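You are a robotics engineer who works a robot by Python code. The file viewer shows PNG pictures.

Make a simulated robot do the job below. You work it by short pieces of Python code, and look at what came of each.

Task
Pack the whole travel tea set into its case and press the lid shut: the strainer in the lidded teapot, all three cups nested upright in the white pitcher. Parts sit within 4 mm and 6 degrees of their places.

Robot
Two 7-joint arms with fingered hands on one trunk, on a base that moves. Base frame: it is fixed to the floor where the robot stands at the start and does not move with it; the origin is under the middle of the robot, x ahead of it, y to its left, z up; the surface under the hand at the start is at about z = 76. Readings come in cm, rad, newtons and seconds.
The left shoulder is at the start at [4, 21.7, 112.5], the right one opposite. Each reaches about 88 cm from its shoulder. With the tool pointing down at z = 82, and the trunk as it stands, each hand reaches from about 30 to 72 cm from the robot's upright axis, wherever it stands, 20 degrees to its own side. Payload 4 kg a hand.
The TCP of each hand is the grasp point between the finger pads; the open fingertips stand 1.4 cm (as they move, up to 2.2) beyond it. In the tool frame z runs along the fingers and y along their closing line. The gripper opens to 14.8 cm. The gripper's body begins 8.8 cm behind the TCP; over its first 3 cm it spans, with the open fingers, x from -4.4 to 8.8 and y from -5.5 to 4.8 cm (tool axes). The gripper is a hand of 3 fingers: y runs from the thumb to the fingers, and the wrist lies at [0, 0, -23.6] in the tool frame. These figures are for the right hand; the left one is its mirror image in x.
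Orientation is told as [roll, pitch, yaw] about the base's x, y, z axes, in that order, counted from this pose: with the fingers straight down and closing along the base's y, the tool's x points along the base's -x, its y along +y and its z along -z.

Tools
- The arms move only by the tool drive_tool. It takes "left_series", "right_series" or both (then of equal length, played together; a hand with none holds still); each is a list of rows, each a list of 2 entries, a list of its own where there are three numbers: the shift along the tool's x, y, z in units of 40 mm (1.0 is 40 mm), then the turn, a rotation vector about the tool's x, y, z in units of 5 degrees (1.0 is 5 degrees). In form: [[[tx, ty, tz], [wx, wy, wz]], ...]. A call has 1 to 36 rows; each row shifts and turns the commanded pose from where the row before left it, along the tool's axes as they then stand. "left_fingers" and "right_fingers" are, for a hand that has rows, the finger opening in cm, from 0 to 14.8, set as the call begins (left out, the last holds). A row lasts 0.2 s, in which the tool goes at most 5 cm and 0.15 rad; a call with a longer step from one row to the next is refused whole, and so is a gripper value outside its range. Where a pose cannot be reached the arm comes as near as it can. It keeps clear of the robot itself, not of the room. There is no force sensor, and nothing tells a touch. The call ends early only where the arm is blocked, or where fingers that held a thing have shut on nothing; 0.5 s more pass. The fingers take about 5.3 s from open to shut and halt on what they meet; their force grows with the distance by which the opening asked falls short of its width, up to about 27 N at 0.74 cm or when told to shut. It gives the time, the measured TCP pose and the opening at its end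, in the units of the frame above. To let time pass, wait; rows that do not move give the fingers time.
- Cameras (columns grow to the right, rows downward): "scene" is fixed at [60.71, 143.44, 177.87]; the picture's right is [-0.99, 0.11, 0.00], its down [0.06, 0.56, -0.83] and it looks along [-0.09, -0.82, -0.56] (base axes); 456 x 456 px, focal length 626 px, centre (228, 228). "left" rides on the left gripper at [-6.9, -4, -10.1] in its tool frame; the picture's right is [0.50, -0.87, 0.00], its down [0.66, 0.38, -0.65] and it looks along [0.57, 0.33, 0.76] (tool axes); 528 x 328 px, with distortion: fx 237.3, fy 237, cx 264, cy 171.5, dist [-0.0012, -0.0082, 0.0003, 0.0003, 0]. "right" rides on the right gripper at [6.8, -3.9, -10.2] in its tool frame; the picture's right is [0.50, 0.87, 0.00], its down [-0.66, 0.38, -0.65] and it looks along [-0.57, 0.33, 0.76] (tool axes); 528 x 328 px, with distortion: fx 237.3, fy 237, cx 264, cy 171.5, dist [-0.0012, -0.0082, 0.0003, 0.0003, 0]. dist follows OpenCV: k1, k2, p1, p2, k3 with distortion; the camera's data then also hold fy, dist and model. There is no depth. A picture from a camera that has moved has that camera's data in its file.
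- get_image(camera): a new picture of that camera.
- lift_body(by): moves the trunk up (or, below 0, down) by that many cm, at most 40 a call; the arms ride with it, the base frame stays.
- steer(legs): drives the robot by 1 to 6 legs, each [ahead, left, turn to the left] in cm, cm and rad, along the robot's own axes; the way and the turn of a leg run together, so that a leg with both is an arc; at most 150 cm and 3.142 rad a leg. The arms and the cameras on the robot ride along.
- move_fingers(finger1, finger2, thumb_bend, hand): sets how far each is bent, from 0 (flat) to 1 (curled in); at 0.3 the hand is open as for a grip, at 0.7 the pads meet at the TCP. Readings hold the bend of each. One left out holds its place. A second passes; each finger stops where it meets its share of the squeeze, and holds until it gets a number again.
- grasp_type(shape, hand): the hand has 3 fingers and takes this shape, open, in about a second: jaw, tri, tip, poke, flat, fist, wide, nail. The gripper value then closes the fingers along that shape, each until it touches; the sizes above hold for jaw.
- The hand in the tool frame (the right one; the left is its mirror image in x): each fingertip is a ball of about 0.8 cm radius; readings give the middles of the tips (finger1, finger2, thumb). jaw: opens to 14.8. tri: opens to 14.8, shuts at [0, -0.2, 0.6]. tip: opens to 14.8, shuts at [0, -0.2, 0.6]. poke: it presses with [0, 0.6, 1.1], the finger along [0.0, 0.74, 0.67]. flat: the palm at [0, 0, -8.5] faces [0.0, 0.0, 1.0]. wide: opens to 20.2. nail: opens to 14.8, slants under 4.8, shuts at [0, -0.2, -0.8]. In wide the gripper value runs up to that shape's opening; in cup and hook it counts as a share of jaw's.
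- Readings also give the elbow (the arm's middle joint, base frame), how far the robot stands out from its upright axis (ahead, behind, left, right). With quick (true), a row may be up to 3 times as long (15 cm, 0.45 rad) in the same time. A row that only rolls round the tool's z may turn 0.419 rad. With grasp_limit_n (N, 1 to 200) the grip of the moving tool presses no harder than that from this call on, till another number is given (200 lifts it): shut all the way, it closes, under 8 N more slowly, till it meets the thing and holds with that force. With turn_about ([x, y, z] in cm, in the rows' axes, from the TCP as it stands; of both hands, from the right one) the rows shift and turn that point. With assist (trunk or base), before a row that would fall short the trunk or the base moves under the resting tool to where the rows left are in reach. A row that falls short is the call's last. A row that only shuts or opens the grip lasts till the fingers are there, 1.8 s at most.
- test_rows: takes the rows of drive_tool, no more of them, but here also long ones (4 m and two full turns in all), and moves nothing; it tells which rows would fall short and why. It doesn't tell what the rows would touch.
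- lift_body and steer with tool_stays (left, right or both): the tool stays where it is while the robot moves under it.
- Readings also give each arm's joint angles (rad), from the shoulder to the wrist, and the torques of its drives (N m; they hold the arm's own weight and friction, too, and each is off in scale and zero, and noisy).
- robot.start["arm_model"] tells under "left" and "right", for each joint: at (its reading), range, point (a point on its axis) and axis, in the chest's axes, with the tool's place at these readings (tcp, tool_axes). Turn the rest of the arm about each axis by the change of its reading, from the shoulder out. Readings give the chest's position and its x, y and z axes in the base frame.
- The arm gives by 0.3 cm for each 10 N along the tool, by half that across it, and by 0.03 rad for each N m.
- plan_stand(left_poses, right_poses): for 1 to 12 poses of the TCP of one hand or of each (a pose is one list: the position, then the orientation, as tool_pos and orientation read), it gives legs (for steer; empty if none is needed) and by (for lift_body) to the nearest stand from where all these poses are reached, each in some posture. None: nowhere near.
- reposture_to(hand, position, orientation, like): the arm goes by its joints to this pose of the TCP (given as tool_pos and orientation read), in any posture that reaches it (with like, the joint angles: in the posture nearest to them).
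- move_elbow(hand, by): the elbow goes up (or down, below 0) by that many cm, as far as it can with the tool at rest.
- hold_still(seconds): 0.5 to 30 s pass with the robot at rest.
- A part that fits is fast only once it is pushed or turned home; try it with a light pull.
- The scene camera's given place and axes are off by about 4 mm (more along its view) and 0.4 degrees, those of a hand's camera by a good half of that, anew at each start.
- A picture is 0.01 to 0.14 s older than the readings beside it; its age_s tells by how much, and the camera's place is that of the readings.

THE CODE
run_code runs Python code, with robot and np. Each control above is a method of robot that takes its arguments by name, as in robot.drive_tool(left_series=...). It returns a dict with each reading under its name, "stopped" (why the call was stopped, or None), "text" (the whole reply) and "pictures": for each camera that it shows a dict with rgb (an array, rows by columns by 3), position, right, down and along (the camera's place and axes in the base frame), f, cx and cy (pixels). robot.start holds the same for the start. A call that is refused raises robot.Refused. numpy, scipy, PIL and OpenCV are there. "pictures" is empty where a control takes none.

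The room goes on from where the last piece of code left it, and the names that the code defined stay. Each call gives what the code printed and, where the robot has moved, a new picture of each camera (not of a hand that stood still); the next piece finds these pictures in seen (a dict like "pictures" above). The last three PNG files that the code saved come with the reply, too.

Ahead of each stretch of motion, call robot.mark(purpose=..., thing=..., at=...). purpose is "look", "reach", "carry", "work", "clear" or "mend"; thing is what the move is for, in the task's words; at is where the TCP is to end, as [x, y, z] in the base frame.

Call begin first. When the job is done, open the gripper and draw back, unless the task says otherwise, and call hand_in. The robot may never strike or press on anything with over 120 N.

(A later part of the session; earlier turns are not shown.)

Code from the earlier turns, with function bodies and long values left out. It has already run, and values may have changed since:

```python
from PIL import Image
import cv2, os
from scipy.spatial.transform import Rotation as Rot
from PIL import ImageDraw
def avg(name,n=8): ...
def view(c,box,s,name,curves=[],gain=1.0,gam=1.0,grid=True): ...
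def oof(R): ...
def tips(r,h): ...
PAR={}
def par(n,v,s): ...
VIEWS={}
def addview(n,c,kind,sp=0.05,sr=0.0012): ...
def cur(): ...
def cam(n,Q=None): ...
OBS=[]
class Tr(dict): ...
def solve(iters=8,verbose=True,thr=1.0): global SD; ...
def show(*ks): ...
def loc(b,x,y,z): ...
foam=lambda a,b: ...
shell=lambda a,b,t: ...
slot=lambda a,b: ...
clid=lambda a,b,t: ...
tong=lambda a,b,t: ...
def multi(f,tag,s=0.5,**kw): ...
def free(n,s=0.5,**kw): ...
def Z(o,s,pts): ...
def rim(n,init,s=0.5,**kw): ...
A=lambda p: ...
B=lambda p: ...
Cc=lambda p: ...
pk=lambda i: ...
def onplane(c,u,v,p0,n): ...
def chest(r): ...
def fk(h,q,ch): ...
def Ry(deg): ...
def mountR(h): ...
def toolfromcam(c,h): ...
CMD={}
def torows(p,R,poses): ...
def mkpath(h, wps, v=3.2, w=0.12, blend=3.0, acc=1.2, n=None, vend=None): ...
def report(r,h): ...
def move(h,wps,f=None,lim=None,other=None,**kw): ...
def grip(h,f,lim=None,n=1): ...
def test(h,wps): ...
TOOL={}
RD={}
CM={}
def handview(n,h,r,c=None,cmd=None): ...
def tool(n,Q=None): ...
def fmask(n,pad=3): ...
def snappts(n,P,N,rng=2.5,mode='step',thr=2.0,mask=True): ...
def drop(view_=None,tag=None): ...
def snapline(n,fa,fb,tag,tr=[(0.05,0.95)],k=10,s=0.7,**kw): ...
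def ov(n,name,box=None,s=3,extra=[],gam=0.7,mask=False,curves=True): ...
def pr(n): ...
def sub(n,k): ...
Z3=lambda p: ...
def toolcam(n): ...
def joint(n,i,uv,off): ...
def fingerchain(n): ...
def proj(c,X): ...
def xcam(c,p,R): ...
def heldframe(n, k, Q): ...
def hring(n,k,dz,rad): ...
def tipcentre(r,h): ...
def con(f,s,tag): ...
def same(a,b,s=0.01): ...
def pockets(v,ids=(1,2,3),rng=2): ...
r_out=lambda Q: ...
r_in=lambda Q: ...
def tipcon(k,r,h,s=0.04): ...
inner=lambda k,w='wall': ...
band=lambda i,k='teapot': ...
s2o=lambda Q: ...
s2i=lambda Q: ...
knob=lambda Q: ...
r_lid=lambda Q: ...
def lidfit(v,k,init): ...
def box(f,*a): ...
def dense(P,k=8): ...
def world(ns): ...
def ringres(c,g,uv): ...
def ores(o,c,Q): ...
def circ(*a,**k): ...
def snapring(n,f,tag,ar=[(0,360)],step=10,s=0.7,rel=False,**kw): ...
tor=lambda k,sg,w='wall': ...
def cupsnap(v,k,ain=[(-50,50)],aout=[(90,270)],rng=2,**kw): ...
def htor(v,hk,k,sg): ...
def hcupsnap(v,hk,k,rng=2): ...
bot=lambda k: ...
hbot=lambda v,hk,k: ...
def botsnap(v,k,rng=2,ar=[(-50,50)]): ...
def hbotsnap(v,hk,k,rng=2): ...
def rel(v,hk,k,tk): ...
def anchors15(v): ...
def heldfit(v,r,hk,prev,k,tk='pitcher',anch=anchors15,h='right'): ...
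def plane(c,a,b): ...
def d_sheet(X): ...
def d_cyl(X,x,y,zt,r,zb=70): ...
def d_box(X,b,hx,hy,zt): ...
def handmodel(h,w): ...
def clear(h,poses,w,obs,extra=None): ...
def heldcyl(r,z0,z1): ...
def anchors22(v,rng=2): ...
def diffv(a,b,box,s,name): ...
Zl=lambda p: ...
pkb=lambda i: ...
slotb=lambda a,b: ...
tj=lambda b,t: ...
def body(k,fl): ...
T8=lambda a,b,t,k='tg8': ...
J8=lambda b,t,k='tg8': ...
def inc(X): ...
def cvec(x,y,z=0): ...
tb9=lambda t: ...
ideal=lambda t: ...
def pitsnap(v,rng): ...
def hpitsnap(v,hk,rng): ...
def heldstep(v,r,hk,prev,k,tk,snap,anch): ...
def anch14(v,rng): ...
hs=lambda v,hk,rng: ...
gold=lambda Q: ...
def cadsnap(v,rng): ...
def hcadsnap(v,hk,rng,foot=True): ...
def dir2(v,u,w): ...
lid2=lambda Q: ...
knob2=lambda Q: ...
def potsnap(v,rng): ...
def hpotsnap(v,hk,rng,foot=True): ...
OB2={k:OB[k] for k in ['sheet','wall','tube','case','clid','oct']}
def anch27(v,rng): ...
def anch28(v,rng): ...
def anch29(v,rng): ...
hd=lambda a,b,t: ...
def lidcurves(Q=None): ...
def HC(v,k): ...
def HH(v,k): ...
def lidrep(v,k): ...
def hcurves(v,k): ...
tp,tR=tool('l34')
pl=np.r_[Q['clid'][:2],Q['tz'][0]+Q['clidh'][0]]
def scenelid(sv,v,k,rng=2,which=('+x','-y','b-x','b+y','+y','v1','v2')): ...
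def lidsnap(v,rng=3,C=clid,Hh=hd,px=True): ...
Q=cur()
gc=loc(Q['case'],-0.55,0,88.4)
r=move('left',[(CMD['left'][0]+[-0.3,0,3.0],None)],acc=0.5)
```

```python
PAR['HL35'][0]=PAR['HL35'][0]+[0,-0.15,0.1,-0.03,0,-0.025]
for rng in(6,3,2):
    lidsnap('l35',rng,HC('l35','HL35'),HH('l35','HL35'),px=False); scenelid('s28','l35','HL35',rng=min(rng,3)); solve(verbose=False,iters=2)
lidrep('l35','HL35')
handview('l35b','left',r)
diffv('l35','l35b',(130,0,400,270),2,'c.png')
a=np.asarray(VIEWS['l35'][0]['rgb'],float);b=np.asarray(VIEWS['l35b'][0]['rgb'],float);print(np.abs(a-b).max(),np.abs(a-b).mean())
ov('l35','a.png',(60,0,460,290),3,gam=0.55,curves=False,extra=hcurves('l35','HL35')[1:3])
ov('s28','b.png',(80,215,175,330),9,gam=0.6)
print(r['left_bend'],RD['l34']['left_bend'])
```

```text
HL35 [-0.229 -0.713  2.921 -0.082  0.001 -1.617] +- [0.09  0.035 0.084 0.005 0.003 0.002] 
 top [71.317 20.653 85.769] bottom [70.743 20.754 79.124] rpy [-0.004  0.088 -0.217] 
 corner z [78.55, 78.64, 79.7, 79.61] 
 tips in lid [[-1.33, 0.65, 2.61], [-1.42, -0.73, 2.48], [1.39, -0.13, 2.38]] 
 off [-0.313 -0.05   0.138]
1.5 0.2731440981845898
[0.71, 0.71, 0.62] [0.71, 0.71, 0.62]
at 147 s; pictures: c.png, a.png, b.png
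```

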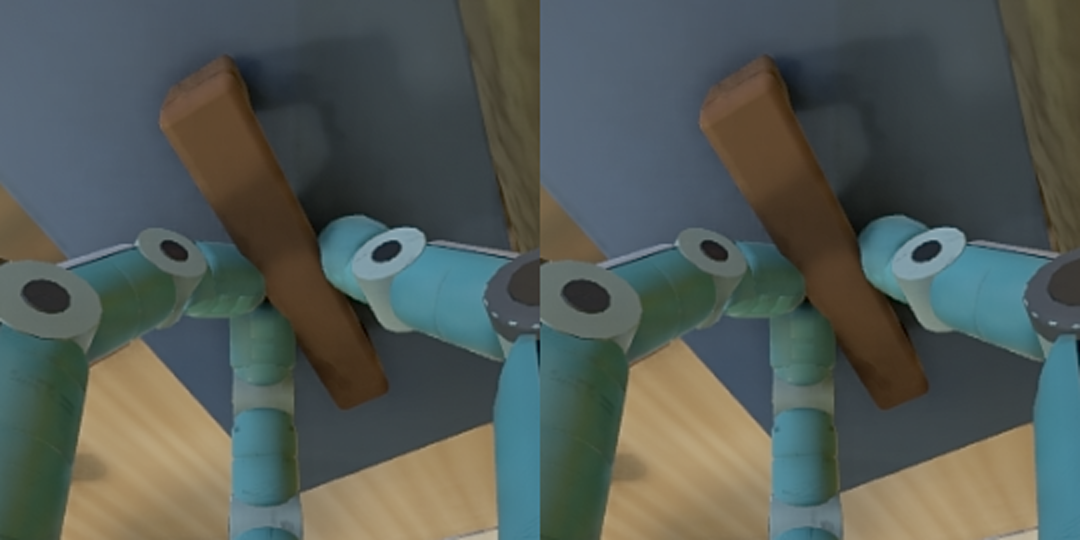

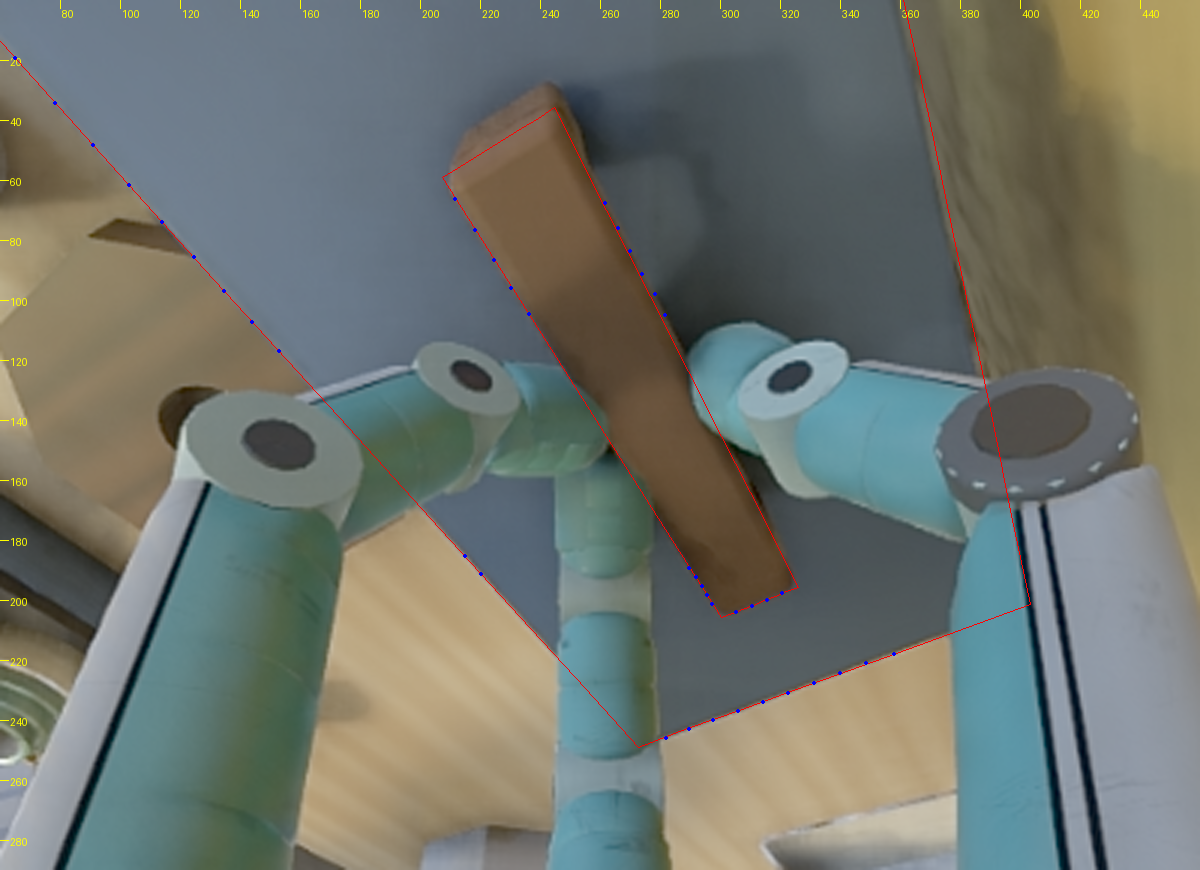

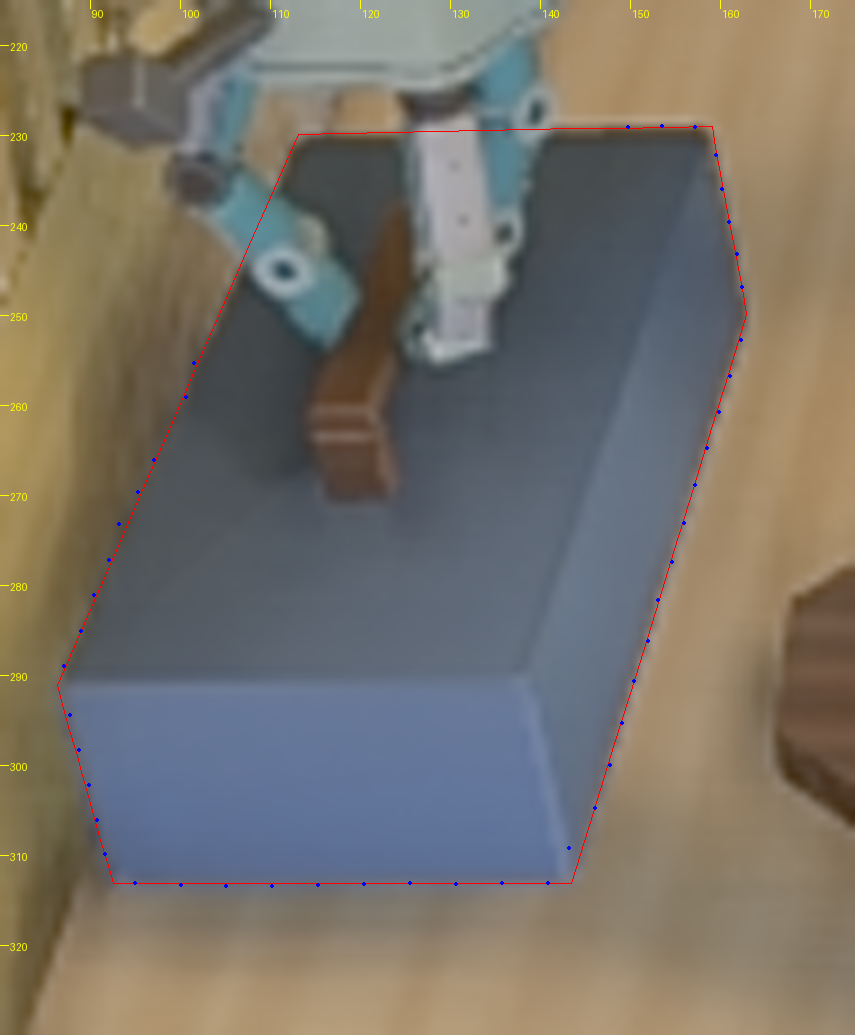

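```python
def lidtarget(v,k,zb,dx=0,dy=0,dyaw=0,useR=True):
    Q=cur();a=Q[k];tp,tR=tool(v);p,R=heldframe(v,k,Q);Ro=tR.T@R
    Rl=Rot.from_euler('z',Q['case'][2]+dyaw).as_matrix(); Rt=Rl@Ro.T
    pt_=loc(Q['case'],dx,dy,zb+Q['clidh'][0])-Rt@a[:3]
    return pt_-(tp-CM[v][0]),(Rt@tR.T@CM[v][1] if useR else Rt)
def lidpts(v,k):
    Q=cur();tp,tR=tool(v);X=np.concatenate([dense(c) if len(c)==2 else c for c in hcurves(v,k)]); X=(X-tp)@tR; return np.c_[X,np.zeros(len(X))]
pT,RT=lidtarget('l35','HL35',85.8,0.1,0.15); print(pT,oof(RT))
wps=[([66,17.6,94.5],None),([49,17.8,96],RT),(pT,RT)]
P=mkpath('left',wps,v=2.6,acc=0.7,blend=6); print(len(P))
print(clear('left',P,2.5,OB2,extra=lidpts('l35','HL35')))
test('left',[(wps[0][0],CMD['left'][1]),wps[1],wps[2],(pT-[0,0,8],RT)])
```

```text
[36.633 24.201 95.184] [-0.088  0.     1.456]
19
{'sheet': (23.84, 'held', 9), 'wall': (3.03, 'held', 0), 'tube': (2.25, 'held', 7), 'case': (6.27, 'held', 18), 'clid': (-1.96, 'held', 2), 'oct': (3.87, 'held', 0), 'pit': (3.06, 'held', 15), 'spout': (4.71, 'held', 13), 'cad': (2.17, 'held', 14), 'pot': (2.97, 'held', 16), 'knob': (1.55, 'held', 14)}
left hand would fall short: row 3, 4 (row 3: joint 4 at its end (1 is at the shoulder); short by 1.7 cm and 0.0 rad; the last pose is in reach with the trunk moved by 10.0 cm; with assist the robot looks for a place from which the rows are in reach)
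left fingertips at the last pose, as now bent (base frame): [[36.0, 24.9, 87.2], [35.8, 23.5, 87.1], [38.6, 23.7, 87.1]]
at 147 s; pictures: scene
```

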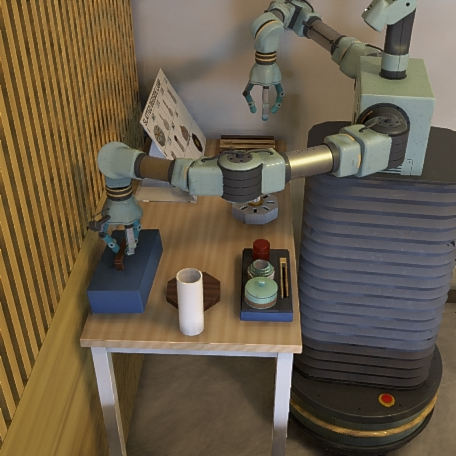

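```python
hdg=-0.272; leg=np.array([-9,2.]); db=np.r_[np.array([[np.cos(hdg),-np.sin(hdg)],[np.sin(hdg),np.cos(hdg)]])@leg,0]; print(db)
pT,RT=lidtarget('l35','HL35',86.2,0.1,0.15)
wps=[([66,17.4,94.5],None),([53,17.0,95.6],RT),(pT-db,RT)]
P=mkpath('left',wps,v=2.4,acc=0.6,blend=6); print(len(P))
cl=clear('left',P,2.5,{k:f for k,f in OB2.items() if k!='clid'},extra=lidpts('l35','HL35')); print(cl)
assert min(x[0] for x in cl.values())>1.5
r=move('left',wps,v=2.4,acc=0.6,blend=6)
handview('l36','left',r); addview('s29',avg('scene',16),'scene')
par('HL36',PAR['HL35'][0],np.array([1,1,1,.1,.1,.1]))
diffv('l35','l36',(130,0,400,270),2,'c.png')
view(cam('s29'),(170,170,310,340),6,'b.png',hcurves('l36','HL36'),gam=0.55)
```

```text
[-8.132  4.344  0.   ]
17
{'sheet': (23.42, 'held', 10), 'wall': (2.99, 'held', 0), 'tube': (2.66, 'held', 7), 'case': (6.67, 'held', 16), 'oct': (3.88, 'held', 0), 'pit': (3.13, 'held', 14), 'spout': (4.63, 'held', 16), 'cad': (2.24, 'held', 15), 'pot': (3.22, 'held', 16), 'knob': (2.11, 'held', 16)}
left t 150.5 stop None 
 cmd [44.765 19.856 95.584] [-0.088  0.     1.456] 
 cam [44.425 19.725 95.78 ] [-0.084 -0.004  1.464] 
 rd  [44.3  19.6  95.89] [-0.085, -0.002, 1.464] 
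 w 2.08 [[-0.94, 0.37, 0.21], [0.43, 0.53, 0.33], [-0.04, -2.29, 0.66]] 
 q [1.674, 1.164, -1.426, 2.29, -2.189, 2.107, 0.576] elbow [34.71, 46.4, 114.79] chest [0.44, -0.03, 112.56] 
 tq [8.05, -0.49, 6.66, -0.1, -0.01, -0.12, 0.1]
at 151 s; pictures: scene, left, c.png, b.png
```

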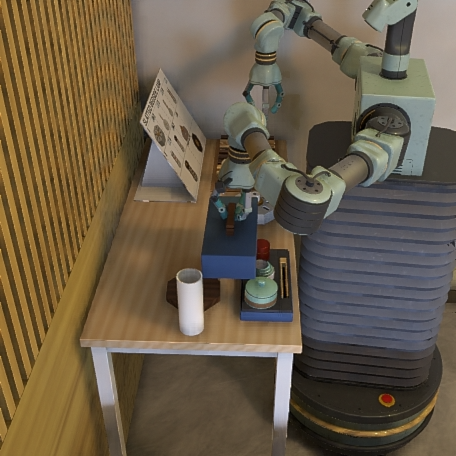

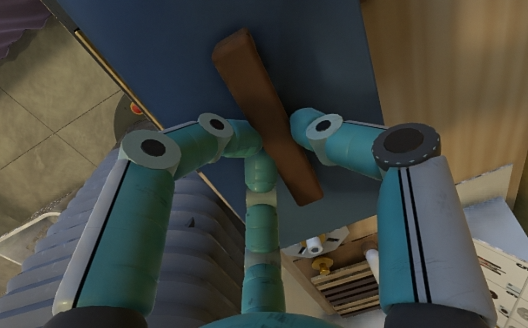

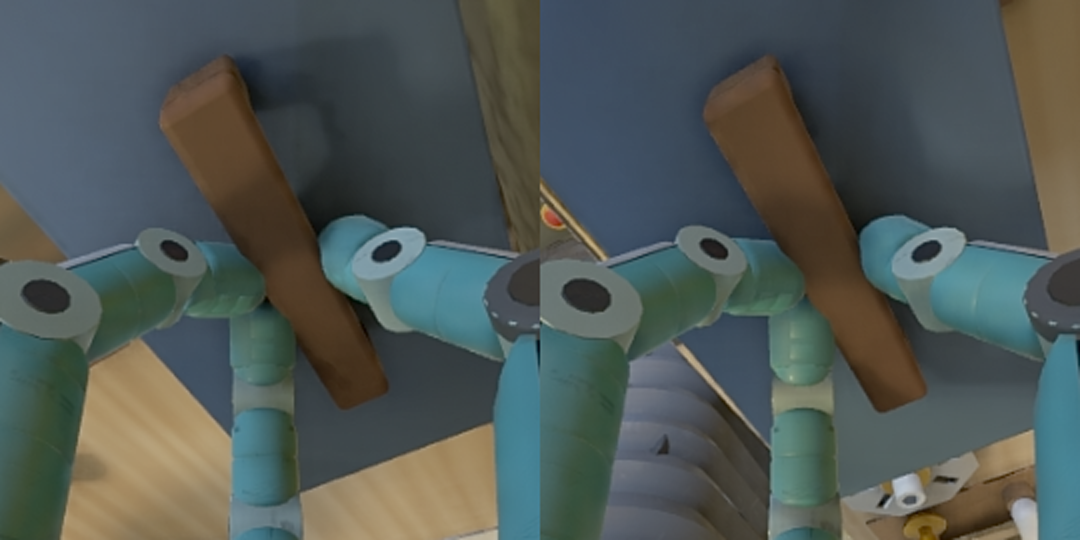

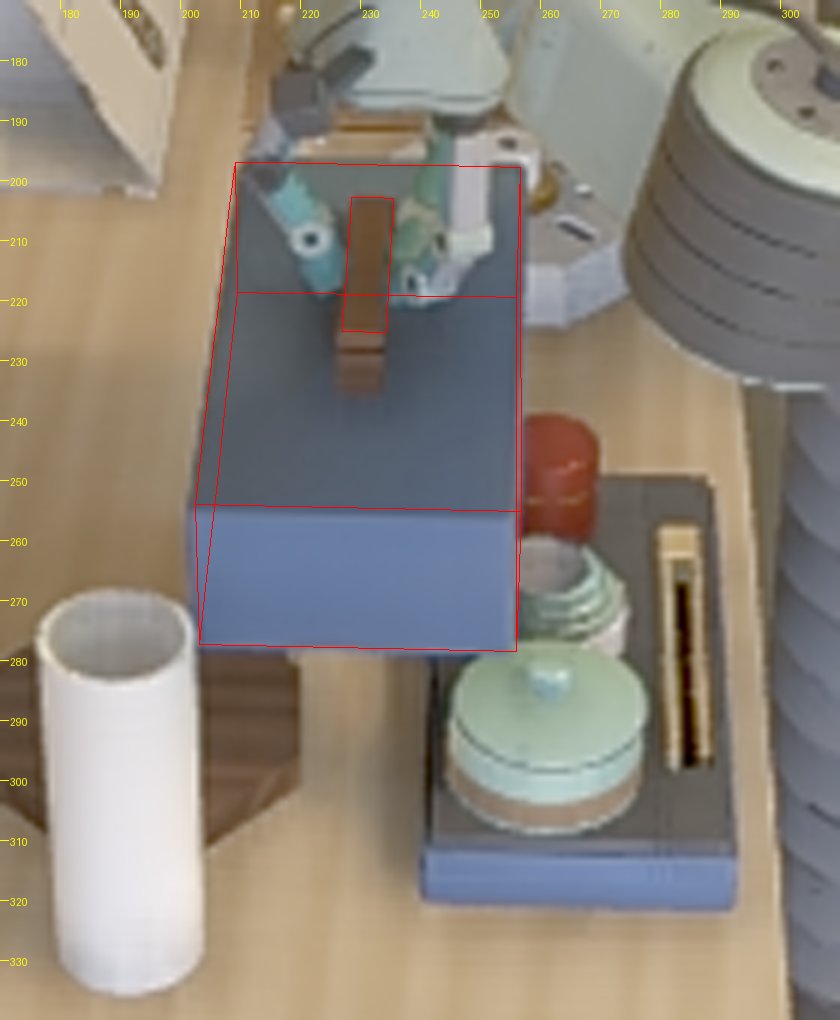

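```python
def floormap(v,z=0):
    c=cam(v); xs=np.arange(60,-140,-0.5); ys=np.arange(100,-100,-0.5)
    X=np.stack(np.meshgrid(xs,ys,indexing='ij'),-1).reshape(-1,2); X=np.c_[X,np.full(len(X),z)]
    d=X-c['position']; ok=(d@c['along'])/np.linalg.norm(d,axis=1)>0.5
    u=proj(c,X).astype(np.float32); u[~ok]=-10
    im=cv2.remap(np.asarray(c['rgb'],np.float32),u[:,0].reshape(400,400),u[:,1].reshape(400,400),cv2.INTER_LINEAR)
    im=Image.fromarray((255*(im/255)**0.6).astype(np.uint8)); dr=ImageDraw.Draw(im)
    for cx,cy,col in((0,0,'red'),(-8.1,4.3,'lime')):
        a,b=(100-cy)*2,(60-cx)*2; dr.ellipse([a-56,b-56,a+56,b+56],outline=col)
    dr.text((3,3),v,fill='yellow'); return im
sc=[]
for v in VIEWS:
    if v[0]=='s':continue
    c=cam(v);X=np.array([[-40,y,0] for y in(-30,-10,10,30,45)],float);d=X-c['position'];u=proj(c,X)
    n=np.sum(((d@c['along'])/np.linalg.norm(d,axis=1)>0.5)&(u[:,0]>0)&(u[:,0]<528)&(u[:,1]>0)&(u[:,1]<328))
    if n: sc.append((v,int(n),c['position'][:2].round(0).tolist()))
print(sc)
M=Image.new('RGB',(1200,400))
for i,v in enumerate(['l36','l31','s29']): M.paste(floormap(v),(400*i,0))
M.save('a.png')
```

```text
[('l0', 5, [51.0, 23.0]), ('l1', 5, [48.0, 46.0]), ('r19', 5, [71.0, -16.0]), ('r20', 5, [71.0, -17.0]), ('r21', 5, [71.0, -17.0]), ('r22', 5, [57.0, -1.0]), ('r23', 5, [57.0, -1.0]), ('r24', 5, [57.0, -1.0]), ('r25', 5, [38.0, 4.0]), ('l3', 5, [48.0, 46.0]), ('r26', 5, [38.0, 4.0]), ('r27', 5, [38.0, 4.0]), ('r28', 5, [57.0, -1.0]), ('r29', 5, [57.0, -1.0]), ('r30', 5, [57.0, -1.0]), ('r31', 4, [37.0, -25.0]), ('l4', 5, [48.0, 46.0]), ('l5', 5, [49.0, 46.0]), ('l6', 5, [48.0, 46.0]), ('l7', 5, [49.0, 46.0]), ('l8', 5, [40.0, 19.0]), ('l9', 5, [40.0, 19.0]), ('l10', 5, [40.0, 19.0]), ('l11', 5, [55.0, -4.0]), ('l12', 5, [55.0, -4.0]),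 ('l13', 5, [55.0, -4.0]), ('l14', 4, [42.0, 17.0]), ('l15', 4, [42.0, 17.0]), ('l16', 4, [42.0, 17.0]), ('l17', 4, [42.0, 17.0]), ('l18', 5, [66.0, 11.0]), ('l19', 5, [66.0, 11.0]), ('l20', 5, [43.0, 11.0]), ('l21', 5, [43.0, 11.0]), ('l22', 5, [43.0, 11.0]), ('l23', 5, [68.0, -11.0]), ('l24', 5, [68.0, -11.0]), ('l25', 5, [68.0, -11.0]), ('l26', 5, [68.0, -12.0]), ('l27', 1, [40.0, 24.0]), ('l28', 1, [40.0, 24.0]), ('l29', 1, [40.0, 24.0]), ('l30', 1, [40.0, 24.0]), ('l31', 1, [40.0, 24.0]), ('l32', 5, [76.0, 26.0]), ('l33', 5, [76.0, 26.0]), ('l34', 5, [76.0, 26.0]), ('l35', 5, [75.0, 26.0]), ('l35b', 5, [75.0, 26.0]), ('l36', 5, [48.0, 26.0])]
at 151 s; pictures: a.png
```

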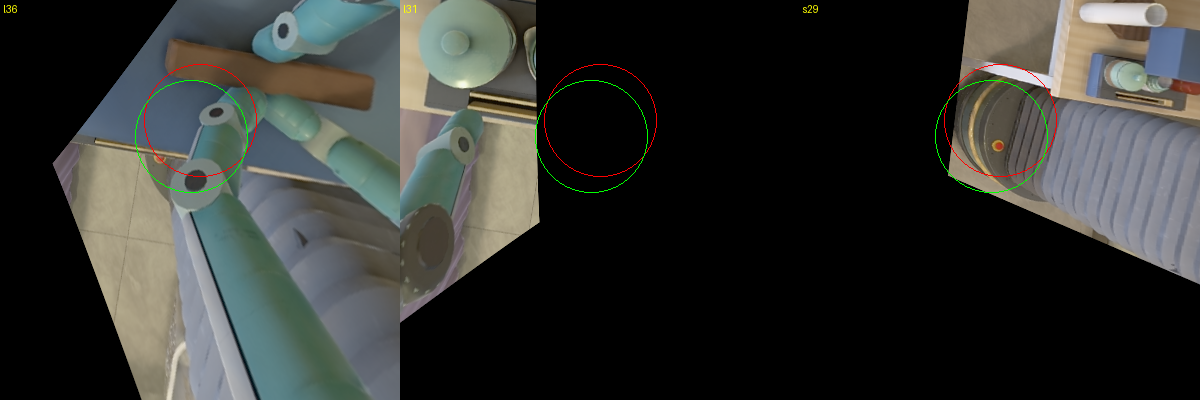

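```python
b0=np.array(r['robot x, y, heading'] if 'robot x, y, heading' in r else [x for k,x in r.items() if 'heading' in k][0],float); r_prev=r
r=robot.steer(legs=[[-9,2,0]])
b1=np.array([x for k,x in r.items() if 'heading' in k][0],float); print(b0,b1,r['stopped'])
Rz=Rot.from_euler('z',b1[2]-b0[2]).as_matrix()
for h in CMD: CMD[h]=[Rz@(CMD[h][0]-np.r_[b0[:2],0])+np.r_[b1[:2],0],Rz@CMD[h][1]]
report(r,'left')
handview('l37','left',r); handview('r37','right',r); addview('s30',avg('scene',16),'scene')
par('HL37',PAR['HL35'][0]+[0,0,0,0,0,-0.015],np.array([1,1,1,.1,.1,.1]))
diffv('l36','l37',(130,0,400,270),2,'c.png')
view(cam('s30'),(210,190,320,335),7,'b.png',hcurves('l37','HL37'),gam=0.55)
view(cam('r37'),(160,190,290,328),7,'a.png',hcurves('l37','HL37')+[dense(box(foam))],gam=0.55)
```

```text
[-0.16  -0.49  -0.272] [-7.87   4.42  -0.278] None
left t 152.4 stop None 
 cmd [37.176 24.496 95.584] [-0.088  0.     1.45 ] 
 cam [36.551 23.842 95.672] [-0.083 -0.005  1.461] 
 rd  [36.5  23.84 95.79] [-0.082, -0.005, 1.462] 
 w 2.08 [[-0.94, 0.37, 0.21], [0.43, 0.53, 0.33], [-0.04, -2.29, 0.66]] 
 q [1.674, 1.162, -1.428, 2.286, -2.189, 2.105, 0.574] elbow [26.77, 50.66, 114.97] chest [-7.46, 4.15, 112.5] 
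 tq [8.0, -0.47, 6.98, 0.14, -0.02, -0.01, 0.06]
at 152 s; pictures: scene, right, left, c.png, b.png, a.png
```

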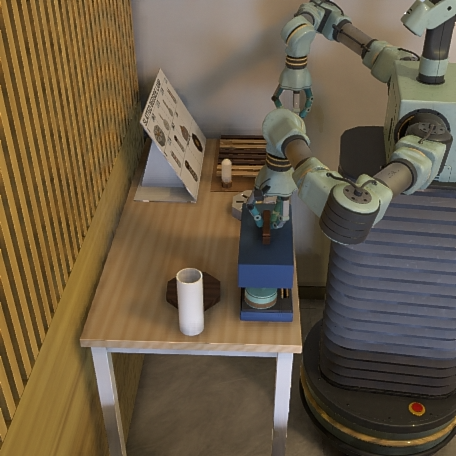

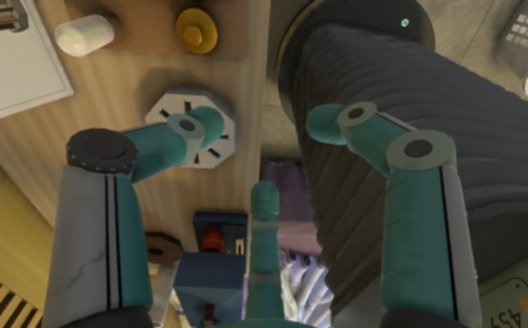

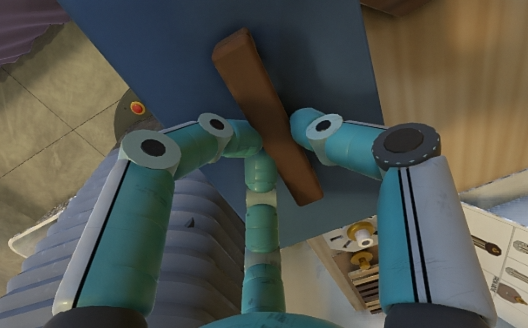

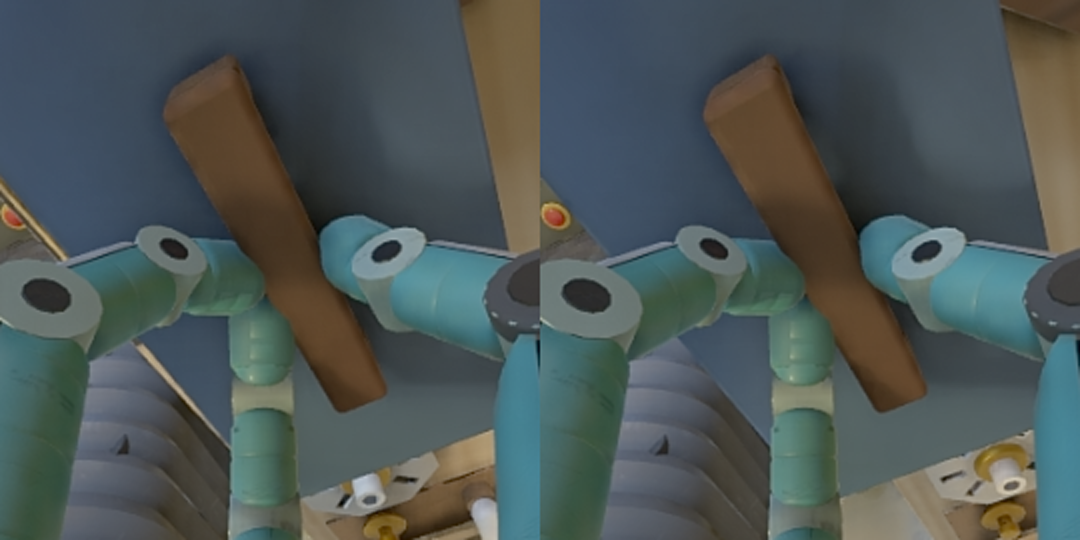

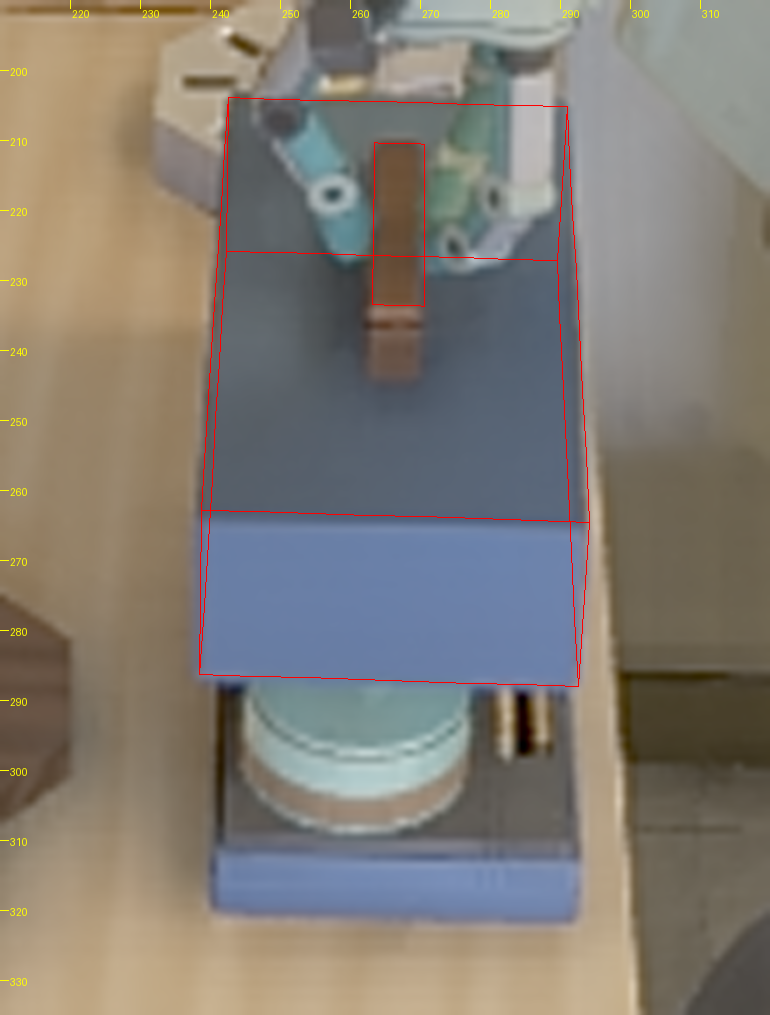

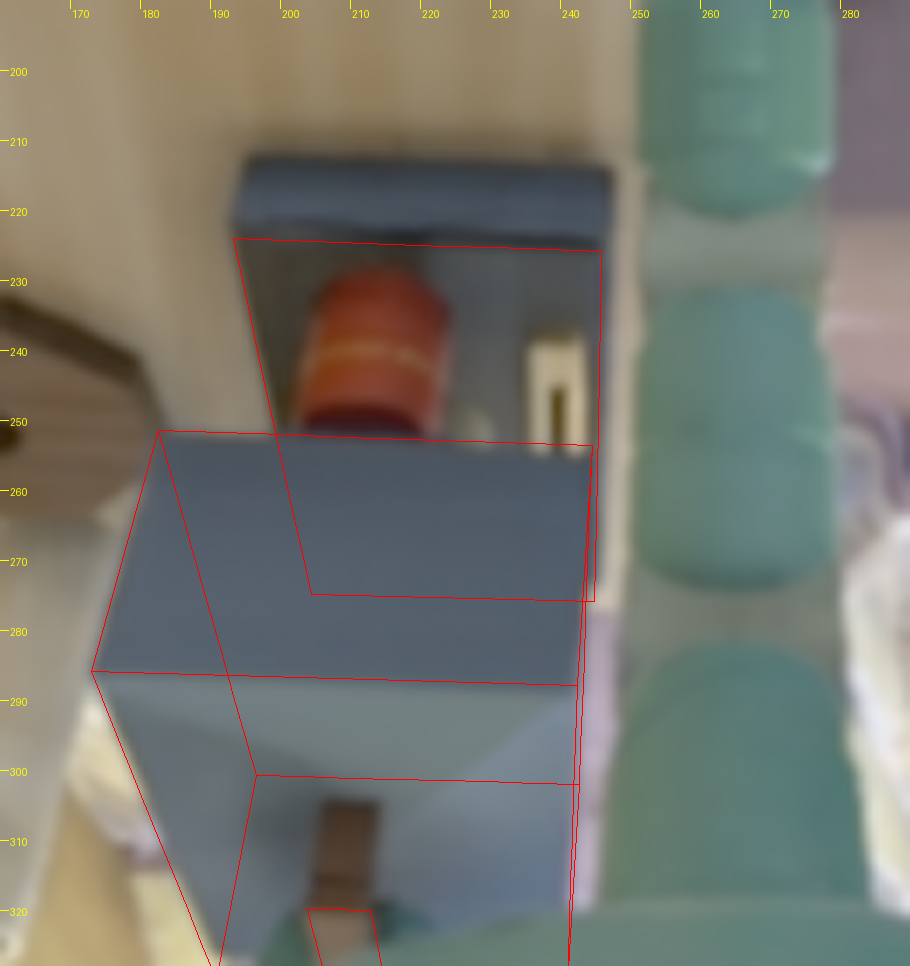

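```python
d=TOOL['l37'][0]-TOOL['l36'][0]
CMD['left']=[CM['l36'][0]+d,Rot.from_euler('z',-0.0025).as_matrix()@CM['l36'][1]]; CM['l37']=[x.copy() for x in CMD['left']]
def scenelid2(sv,C,rng=2,bottom=True):
    snapline(sv,C(1,1,1),C(1,-1,1),'L+x',tr=[(0.03,0.68)],k=12,rng=rng,thr=4)
    snapline(sv,C(-1,1,1),C(-1,-1,1),'L-x',tr=[(0.03,0.9)],k=14,rng=rng,thr=4)
    snapline(sv,C(1,1,0),C(1,1,1),'Lv1',tr=[(0.15,0.85)],k=6,rng=rng,thr=3)
    snapline(sv,C(-1,1,0),C(-1,1,1),'Lv2',tr=[(0.15,0.85)],k=6,rng=rng,thr=3)
    snapline(sv,C(-1,1,1),C(1,1,1),'L+y',k=10,rng=rng,thr=2,s=1.5)
    if bottom: snapline(sv,C(-1,1,0),C(1,1,0),'Lb+y',k=12,rng=rng,thr=4)
def scenecase(sv):
    snapline(sv,shell(-1,1,0),shell(1,1,0),'Sb+y',k=10,rng=2,thr=4)
    for a in(1,-1): snapline(sv,shell(a,1,0),shell(a,1,1),'Sv%d'%a,tr=[(0.3,0.8)],k=3,rng=2,thr=3)
def rightlid(rv,C,rng=2,bottom=True):
    kw=dict(rng=rng,mask=False)
    snapline(rv,C(1,-1,1),C(1,1,1),'L+x',tr=[(0.05,0.6)],k=8,thr=4,**kw)
    snapline(rv,C(-1,-1,1),C(-1,1,1),'L-x',tr=[(0.05,0.6)],k=8,thr=4,**kw)
    for a in(1,-1): snapline(rv,C(a,-1,0),C(a,-1,1),'Lv%d'%a,tr=[(0.12,0.9)],k=8,thr=5,**kw)
    snapline(rv,C(-1,-1,1),C(1,-1,1),'L-y',tr=[(0.15,0.9)],k=10,thr=2,s=1.5,**kw)
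    if bottom: snapline(rv,C(-1,-1,0),C(1,-1,0),'Lb-y',tr=[(0.18,0.95)],k=14,thr=3,**kw)
def rightcase(rv,side=True):
    kw=dict(rng=2,mask=False)
    snapline(rv,shell(-1,-1,0),shell(1,-1,0),'Sb-y',k=10,thr=4,**kw)
    for a in(1,-1): snapline(rv,shell(a,-1,0),shell(a,-1,1),'Sv%d'%a,tr=[(0.3,0.9)],k=3,thr=4,**kw)
    if side:
        for a in(1,-1): snapline(rv,shell(a,-1,1),shell(a,1,1),'Sx%d'%a,tr=[(0.05,0.42)],k=7,thr=4,**kw)
for rng in(3,2):
    lidsnap('l37',rng,HC('l37','HL37'),HH('l37','HL37')); C=HC('l37','HL37')
    scenelid2('s30',C); scenecase('s30'); rightlid('r37',C); rightcase('r37'); drop('r37','Lv-1')
    solve(verbose=False,iters=2)
def caserel(v,k):
    Q=cur();p,R=heldframe(v,k,Q);b=p-Q['clidh'][0]*R[:,2]; Rc=Rot.from_euler('z',Q['case'][2]).as_matrix()
    e=Rot.from_matrix(Rc.T@R).as_rotvec(); print('bottom in case',(Rc.T@(b-np.r_[Q['case'][:2],0])).round(3),'rot',e.round(4),'foam top',(Q['tz'][0]+Q['foam'][2]).round(2),'rim',(Q['tz'][0]+Q['shell'][2]).round(2))
def resid(vs):
    Q=cur()
    for v in vs: print(v,[(o[5],len(e),float(e.mean().round(2)),float(e.std().round(2))) for o in OBS if o[0]=='line' and o[1]==v for e in [ores(o,cam(v),Q)]])
lidrep('l37','HL37'); caserel('l37','HL37'); show('case','shell','clidd','clidh','v_l37','v_r37'); resid(['l37','s30','r37'])
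ov('s30','b.png',(210,190,320,335),7,gam=0.55); ov('r37','a.png',(160,190,290,328),7,gam=0.55)
```

```text
HL37 [-0.06  -0.642  3.044 -0.099  0.028 -1.638] +- [0.049 0.018 0.062 0.002 0.002 0.002] 
 top [37.49  23.824 92.749] bottom [37.366 23.685 86.098] rpy [-0.024  0.015 -0.177] 
 corner z [85.72, 86.3, 86.48, 85.9] 
 tips in lid [[-1.34, 0.71, 2.74], [-1.39, -0.66, 2.57], [1.41, 0.01, 2.53]] 
 off [-0.334 -0.189  0.248]
bottom in case [ 0.274 -0.418 86.098] rot [-0.024  0.015 -0.018] foam top 79.31 rim 78.7
case [37.162 24.142 -0.159] +- [0.018 0.022 0.001]
shell [ 6.079 12.195  2.747] +- [0.021 0.043 0.068]
clidd [ 6.098 12.206] +- [0.012 0.029]
clidh [6.654] +- [0.035]
v_l37 [ 0.06   0.007 -0.    -0.    -0.001  0.   ] +- [0.038 0.057 0.045 0.001 0.001 0.001]
v_r37 [ 0.022  0.028 -0.021 -0.    -0.    -0.   ] +- [0.057 0.062 0.06  0.001 0.001 0.001]
l37 [('L-x', 12, 0.08, 0.46), ('L+x', 10, 0.11, 0.1), ('L-y', 10, 0.01, 0.35), ('H-x', 10, 0.13, 0.2), ('H-y', 4, 0.05, 0.11), ('H+x', 6, -0.39, 0.11)]
s30 [('L+x', 12, -0.43, 0.2), ('L-x', 13, 0.14, 0.14), ('Lv1', 6, 0.33, 0.21), ('Lv2', 5, 0.11, 0.22), ('L+y', 10, 0.11, 0.16), ('Lb+y', 12, -0.15, 0.16), ('Sb+y', 10, -0.15, 0.11), ('Sv1', 3, 0.27, 0.54), ('Sv-1', 3, 0.33, 0.09)]
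r37 [('L+x', 8, 0.22, 0.26), ('L-x', 8, -0.23, 0.21), ('Lv1', 8, 0.14, 0.21), ('L-y', 10, 0.14, 0.07), ('Lb-y', 14, 0.02, 0.42), ('Sb-y', 10, 0.03, 0.11), ('Sv1', 3, -0.01, 0.0), ('Sv-1', 3, -0.27, 0.05), ('Sx1', 7, -0.0, 0.08), ('Sx-1', 7, -0.06, 0.05)]
at 152 s; pictures: b.png, a.png
```

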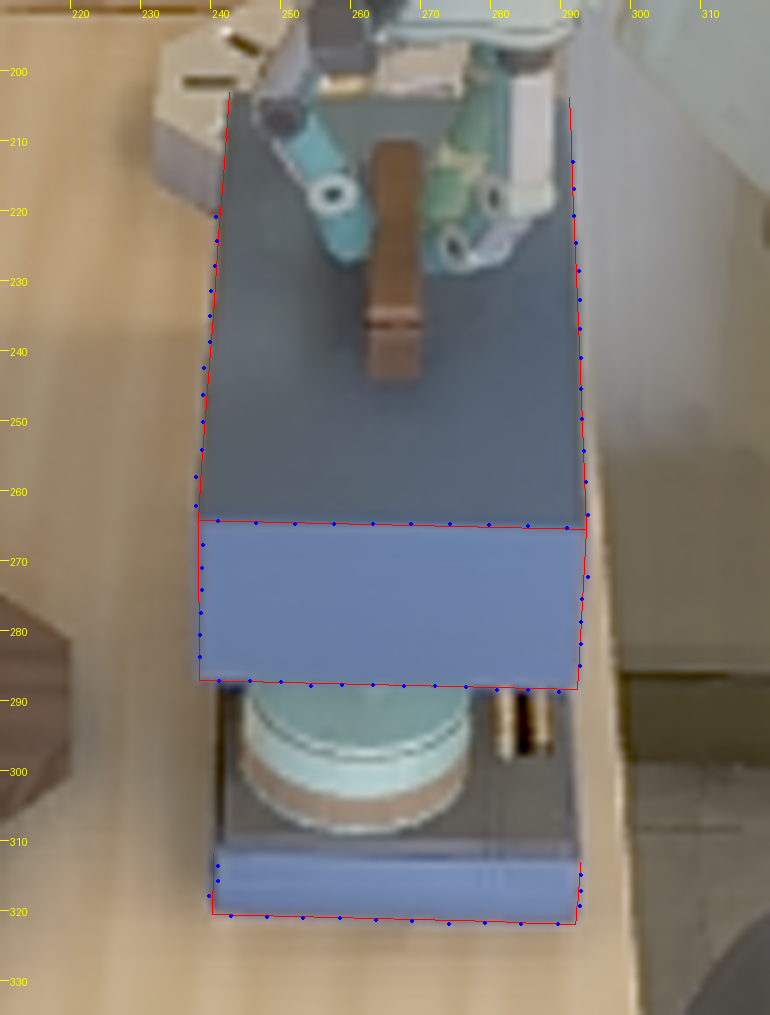

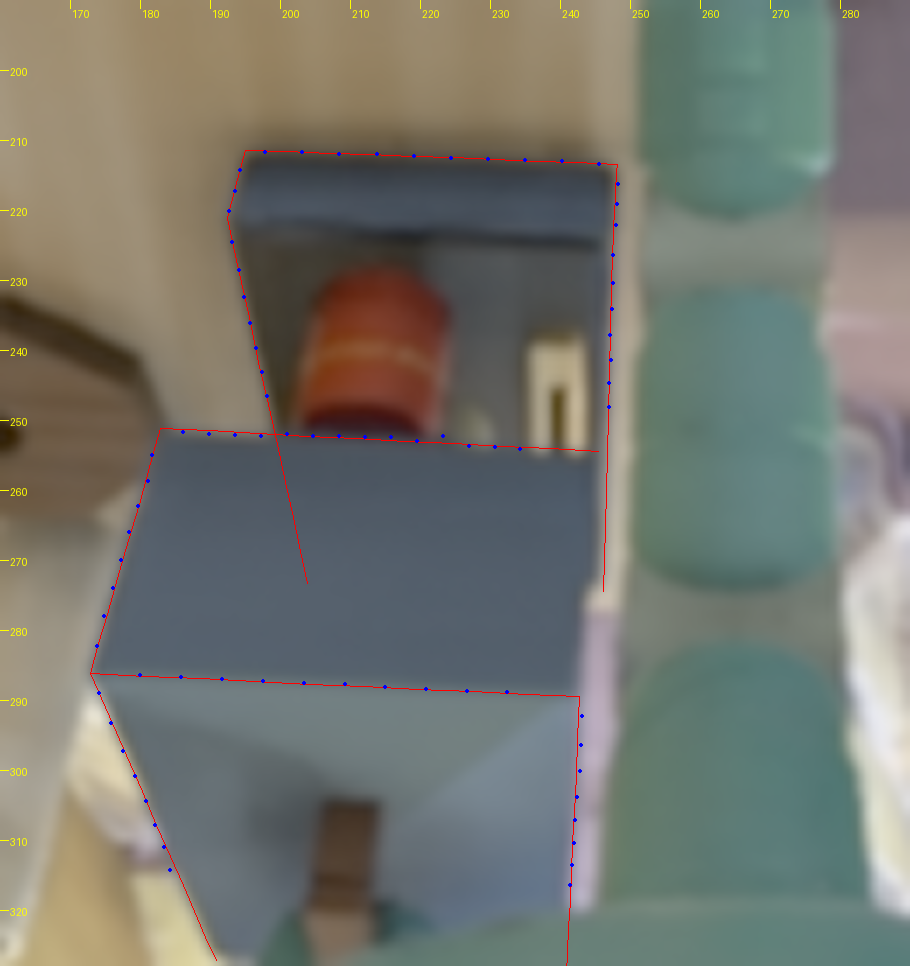

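```python
p1,R1=lidtarget('l37','HL37',84.5,0.05,0.15); p2,R2=lidtarget('l37','HL37',80.2,0.0,0.15)
print(p1,p2,oof(R1))
r=move('left',[(p1,R1),(p2,R2)],v=1.0,acc=0.35,w=0.03,blend=0.8)
def lidstep(n,r,prev,bottom=True,side=True):
    v,rv,sv,k='l%d'%n,'r%d'%n,'s%d'%n,'HL%d'%n
    handview(v,'left',r); handview(rv,'right',r); addview(sv,avg('scene',16),'scene')
    par(k,PAR[prev][0],np.array([1,1,1,.1,.1,.1]))
    for rng in(3,2):
        C=HC(v,k); lidsnap(v,rng,C,HH(v,k)); scenelid2(sv,C,2,bottom); scenecase(sv); rightlid(rv,C,2,bottom); rightcase(rv,side)
        solve(verbose=False,iters=2)
    lidrep(v,k); caserel(v,k); show('case'); resid([v,sv,rv])
    ov(sv,'b.png',(225,215,310,330),9,gam=0.55,curves=False); ov(rv,'a.png',(165,200,265,328),8,gam=0.55,curves=False)
lidstep(38,r,'HL37',side=False)
diffv('l37','l38',(130,0,400,270),2,'c.png')
```

```text
[36.618 24.414 93.867] [36.569 24.422 89.567] [-0.104 -0.023  1.472]
left t 154.4 stop None 
 cmd [36.569 24.422 89.567] [-0.104 -0.023  1.472] 
 cam [36.135 24.336 89.926] [-0.099 -0.02   1.479] 
 rd  [36.1  24.38 89.93] [-0.098, -0.021, 1.478] 
 w 2.08 [[-0.94, 0.37, 0.21], [0.43, 0.53, 0.33], [-0.04, -2.29, 0.66]] 
 q [1.522, 1.185, -1.47, 2.344, -2.302, 1.981, 0.682] elbow [26.41, 51.29, 112.03] chest [-7.55, 4.26, 112.56] 
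 tq [8.18, 0.89, 6.32, 0.25, -0.21, -0.12, 0.07]
HL38 [ 0.002 -0.633  3.088 -0.099  0.024 -1.637] +- [0.048 0.018 0.061 0.002 0.003 0.002] 
 top [37.054 24.328 86.879] bottom [37.05  24.306 80.224] rpy [-0.003  0.    -0.16 ] 
 corner z [80.18, 80.26, 80.27, 80.18] 
 tips in lid [[-1.34, 0.79, 2.79], [-1.39, -0.59, 2.62], [1.41, 0.08, 2.58]] 
 off [-0.45  -0.068  0.322]
bottom in case [-0.134  0.144 80.224] rot [-0.003  0.    -0.001] foam top 79.31 rim 78.71
case [37.159 24.143 -0.159] +- [0.018 0.022 0.001]
l38 [('L-x', 12, 0.01, 0.15), ('L+x', 10, -0.01, 0.1), ('L-y', 10, -0.02, 0.29), ('H-x', 10, 0.12, 0.08), ('H-y', 4, 0.01, 0.12), ('H+x', 6, -0.18, 0.16)]
s38 [('L+x', 12, -0.31, 0.23), ('L-x', 12, 0.39, 1.16), ('Lv1', 6, -0.03, 0.06), ('Lv2', 5, 0.14, 0.15), ('L+y', 10, 0.29, 0.16), ('Lb+y', 12, -0.22, 0.42), ('Sb+y', 10, -0.12, 0.09), ('Sv1', 3, 0.23, 0.59), ('Sv-1', 3, 0.23, 0.09)]
r38 [('L+x', 8, 0.21, 0.12), ('L-x', 8, -0.22, 0.26), ('Lv1', 7, 0.11, 0.18), ('Lv-1', 8, -0.17, 0.17), ('L-y', 10, -0.27, 0.1), ('Lb-y', 14, 0.14, 0.15), ('Sb-y', 10, -0.07, 0.14), ('Sv1', 3, 0.15, 0.05), ('Sv-1', 3, -0.08, 0.12)]
at 154 s; pictures: scene, left, b.png, a.png, c.png
```

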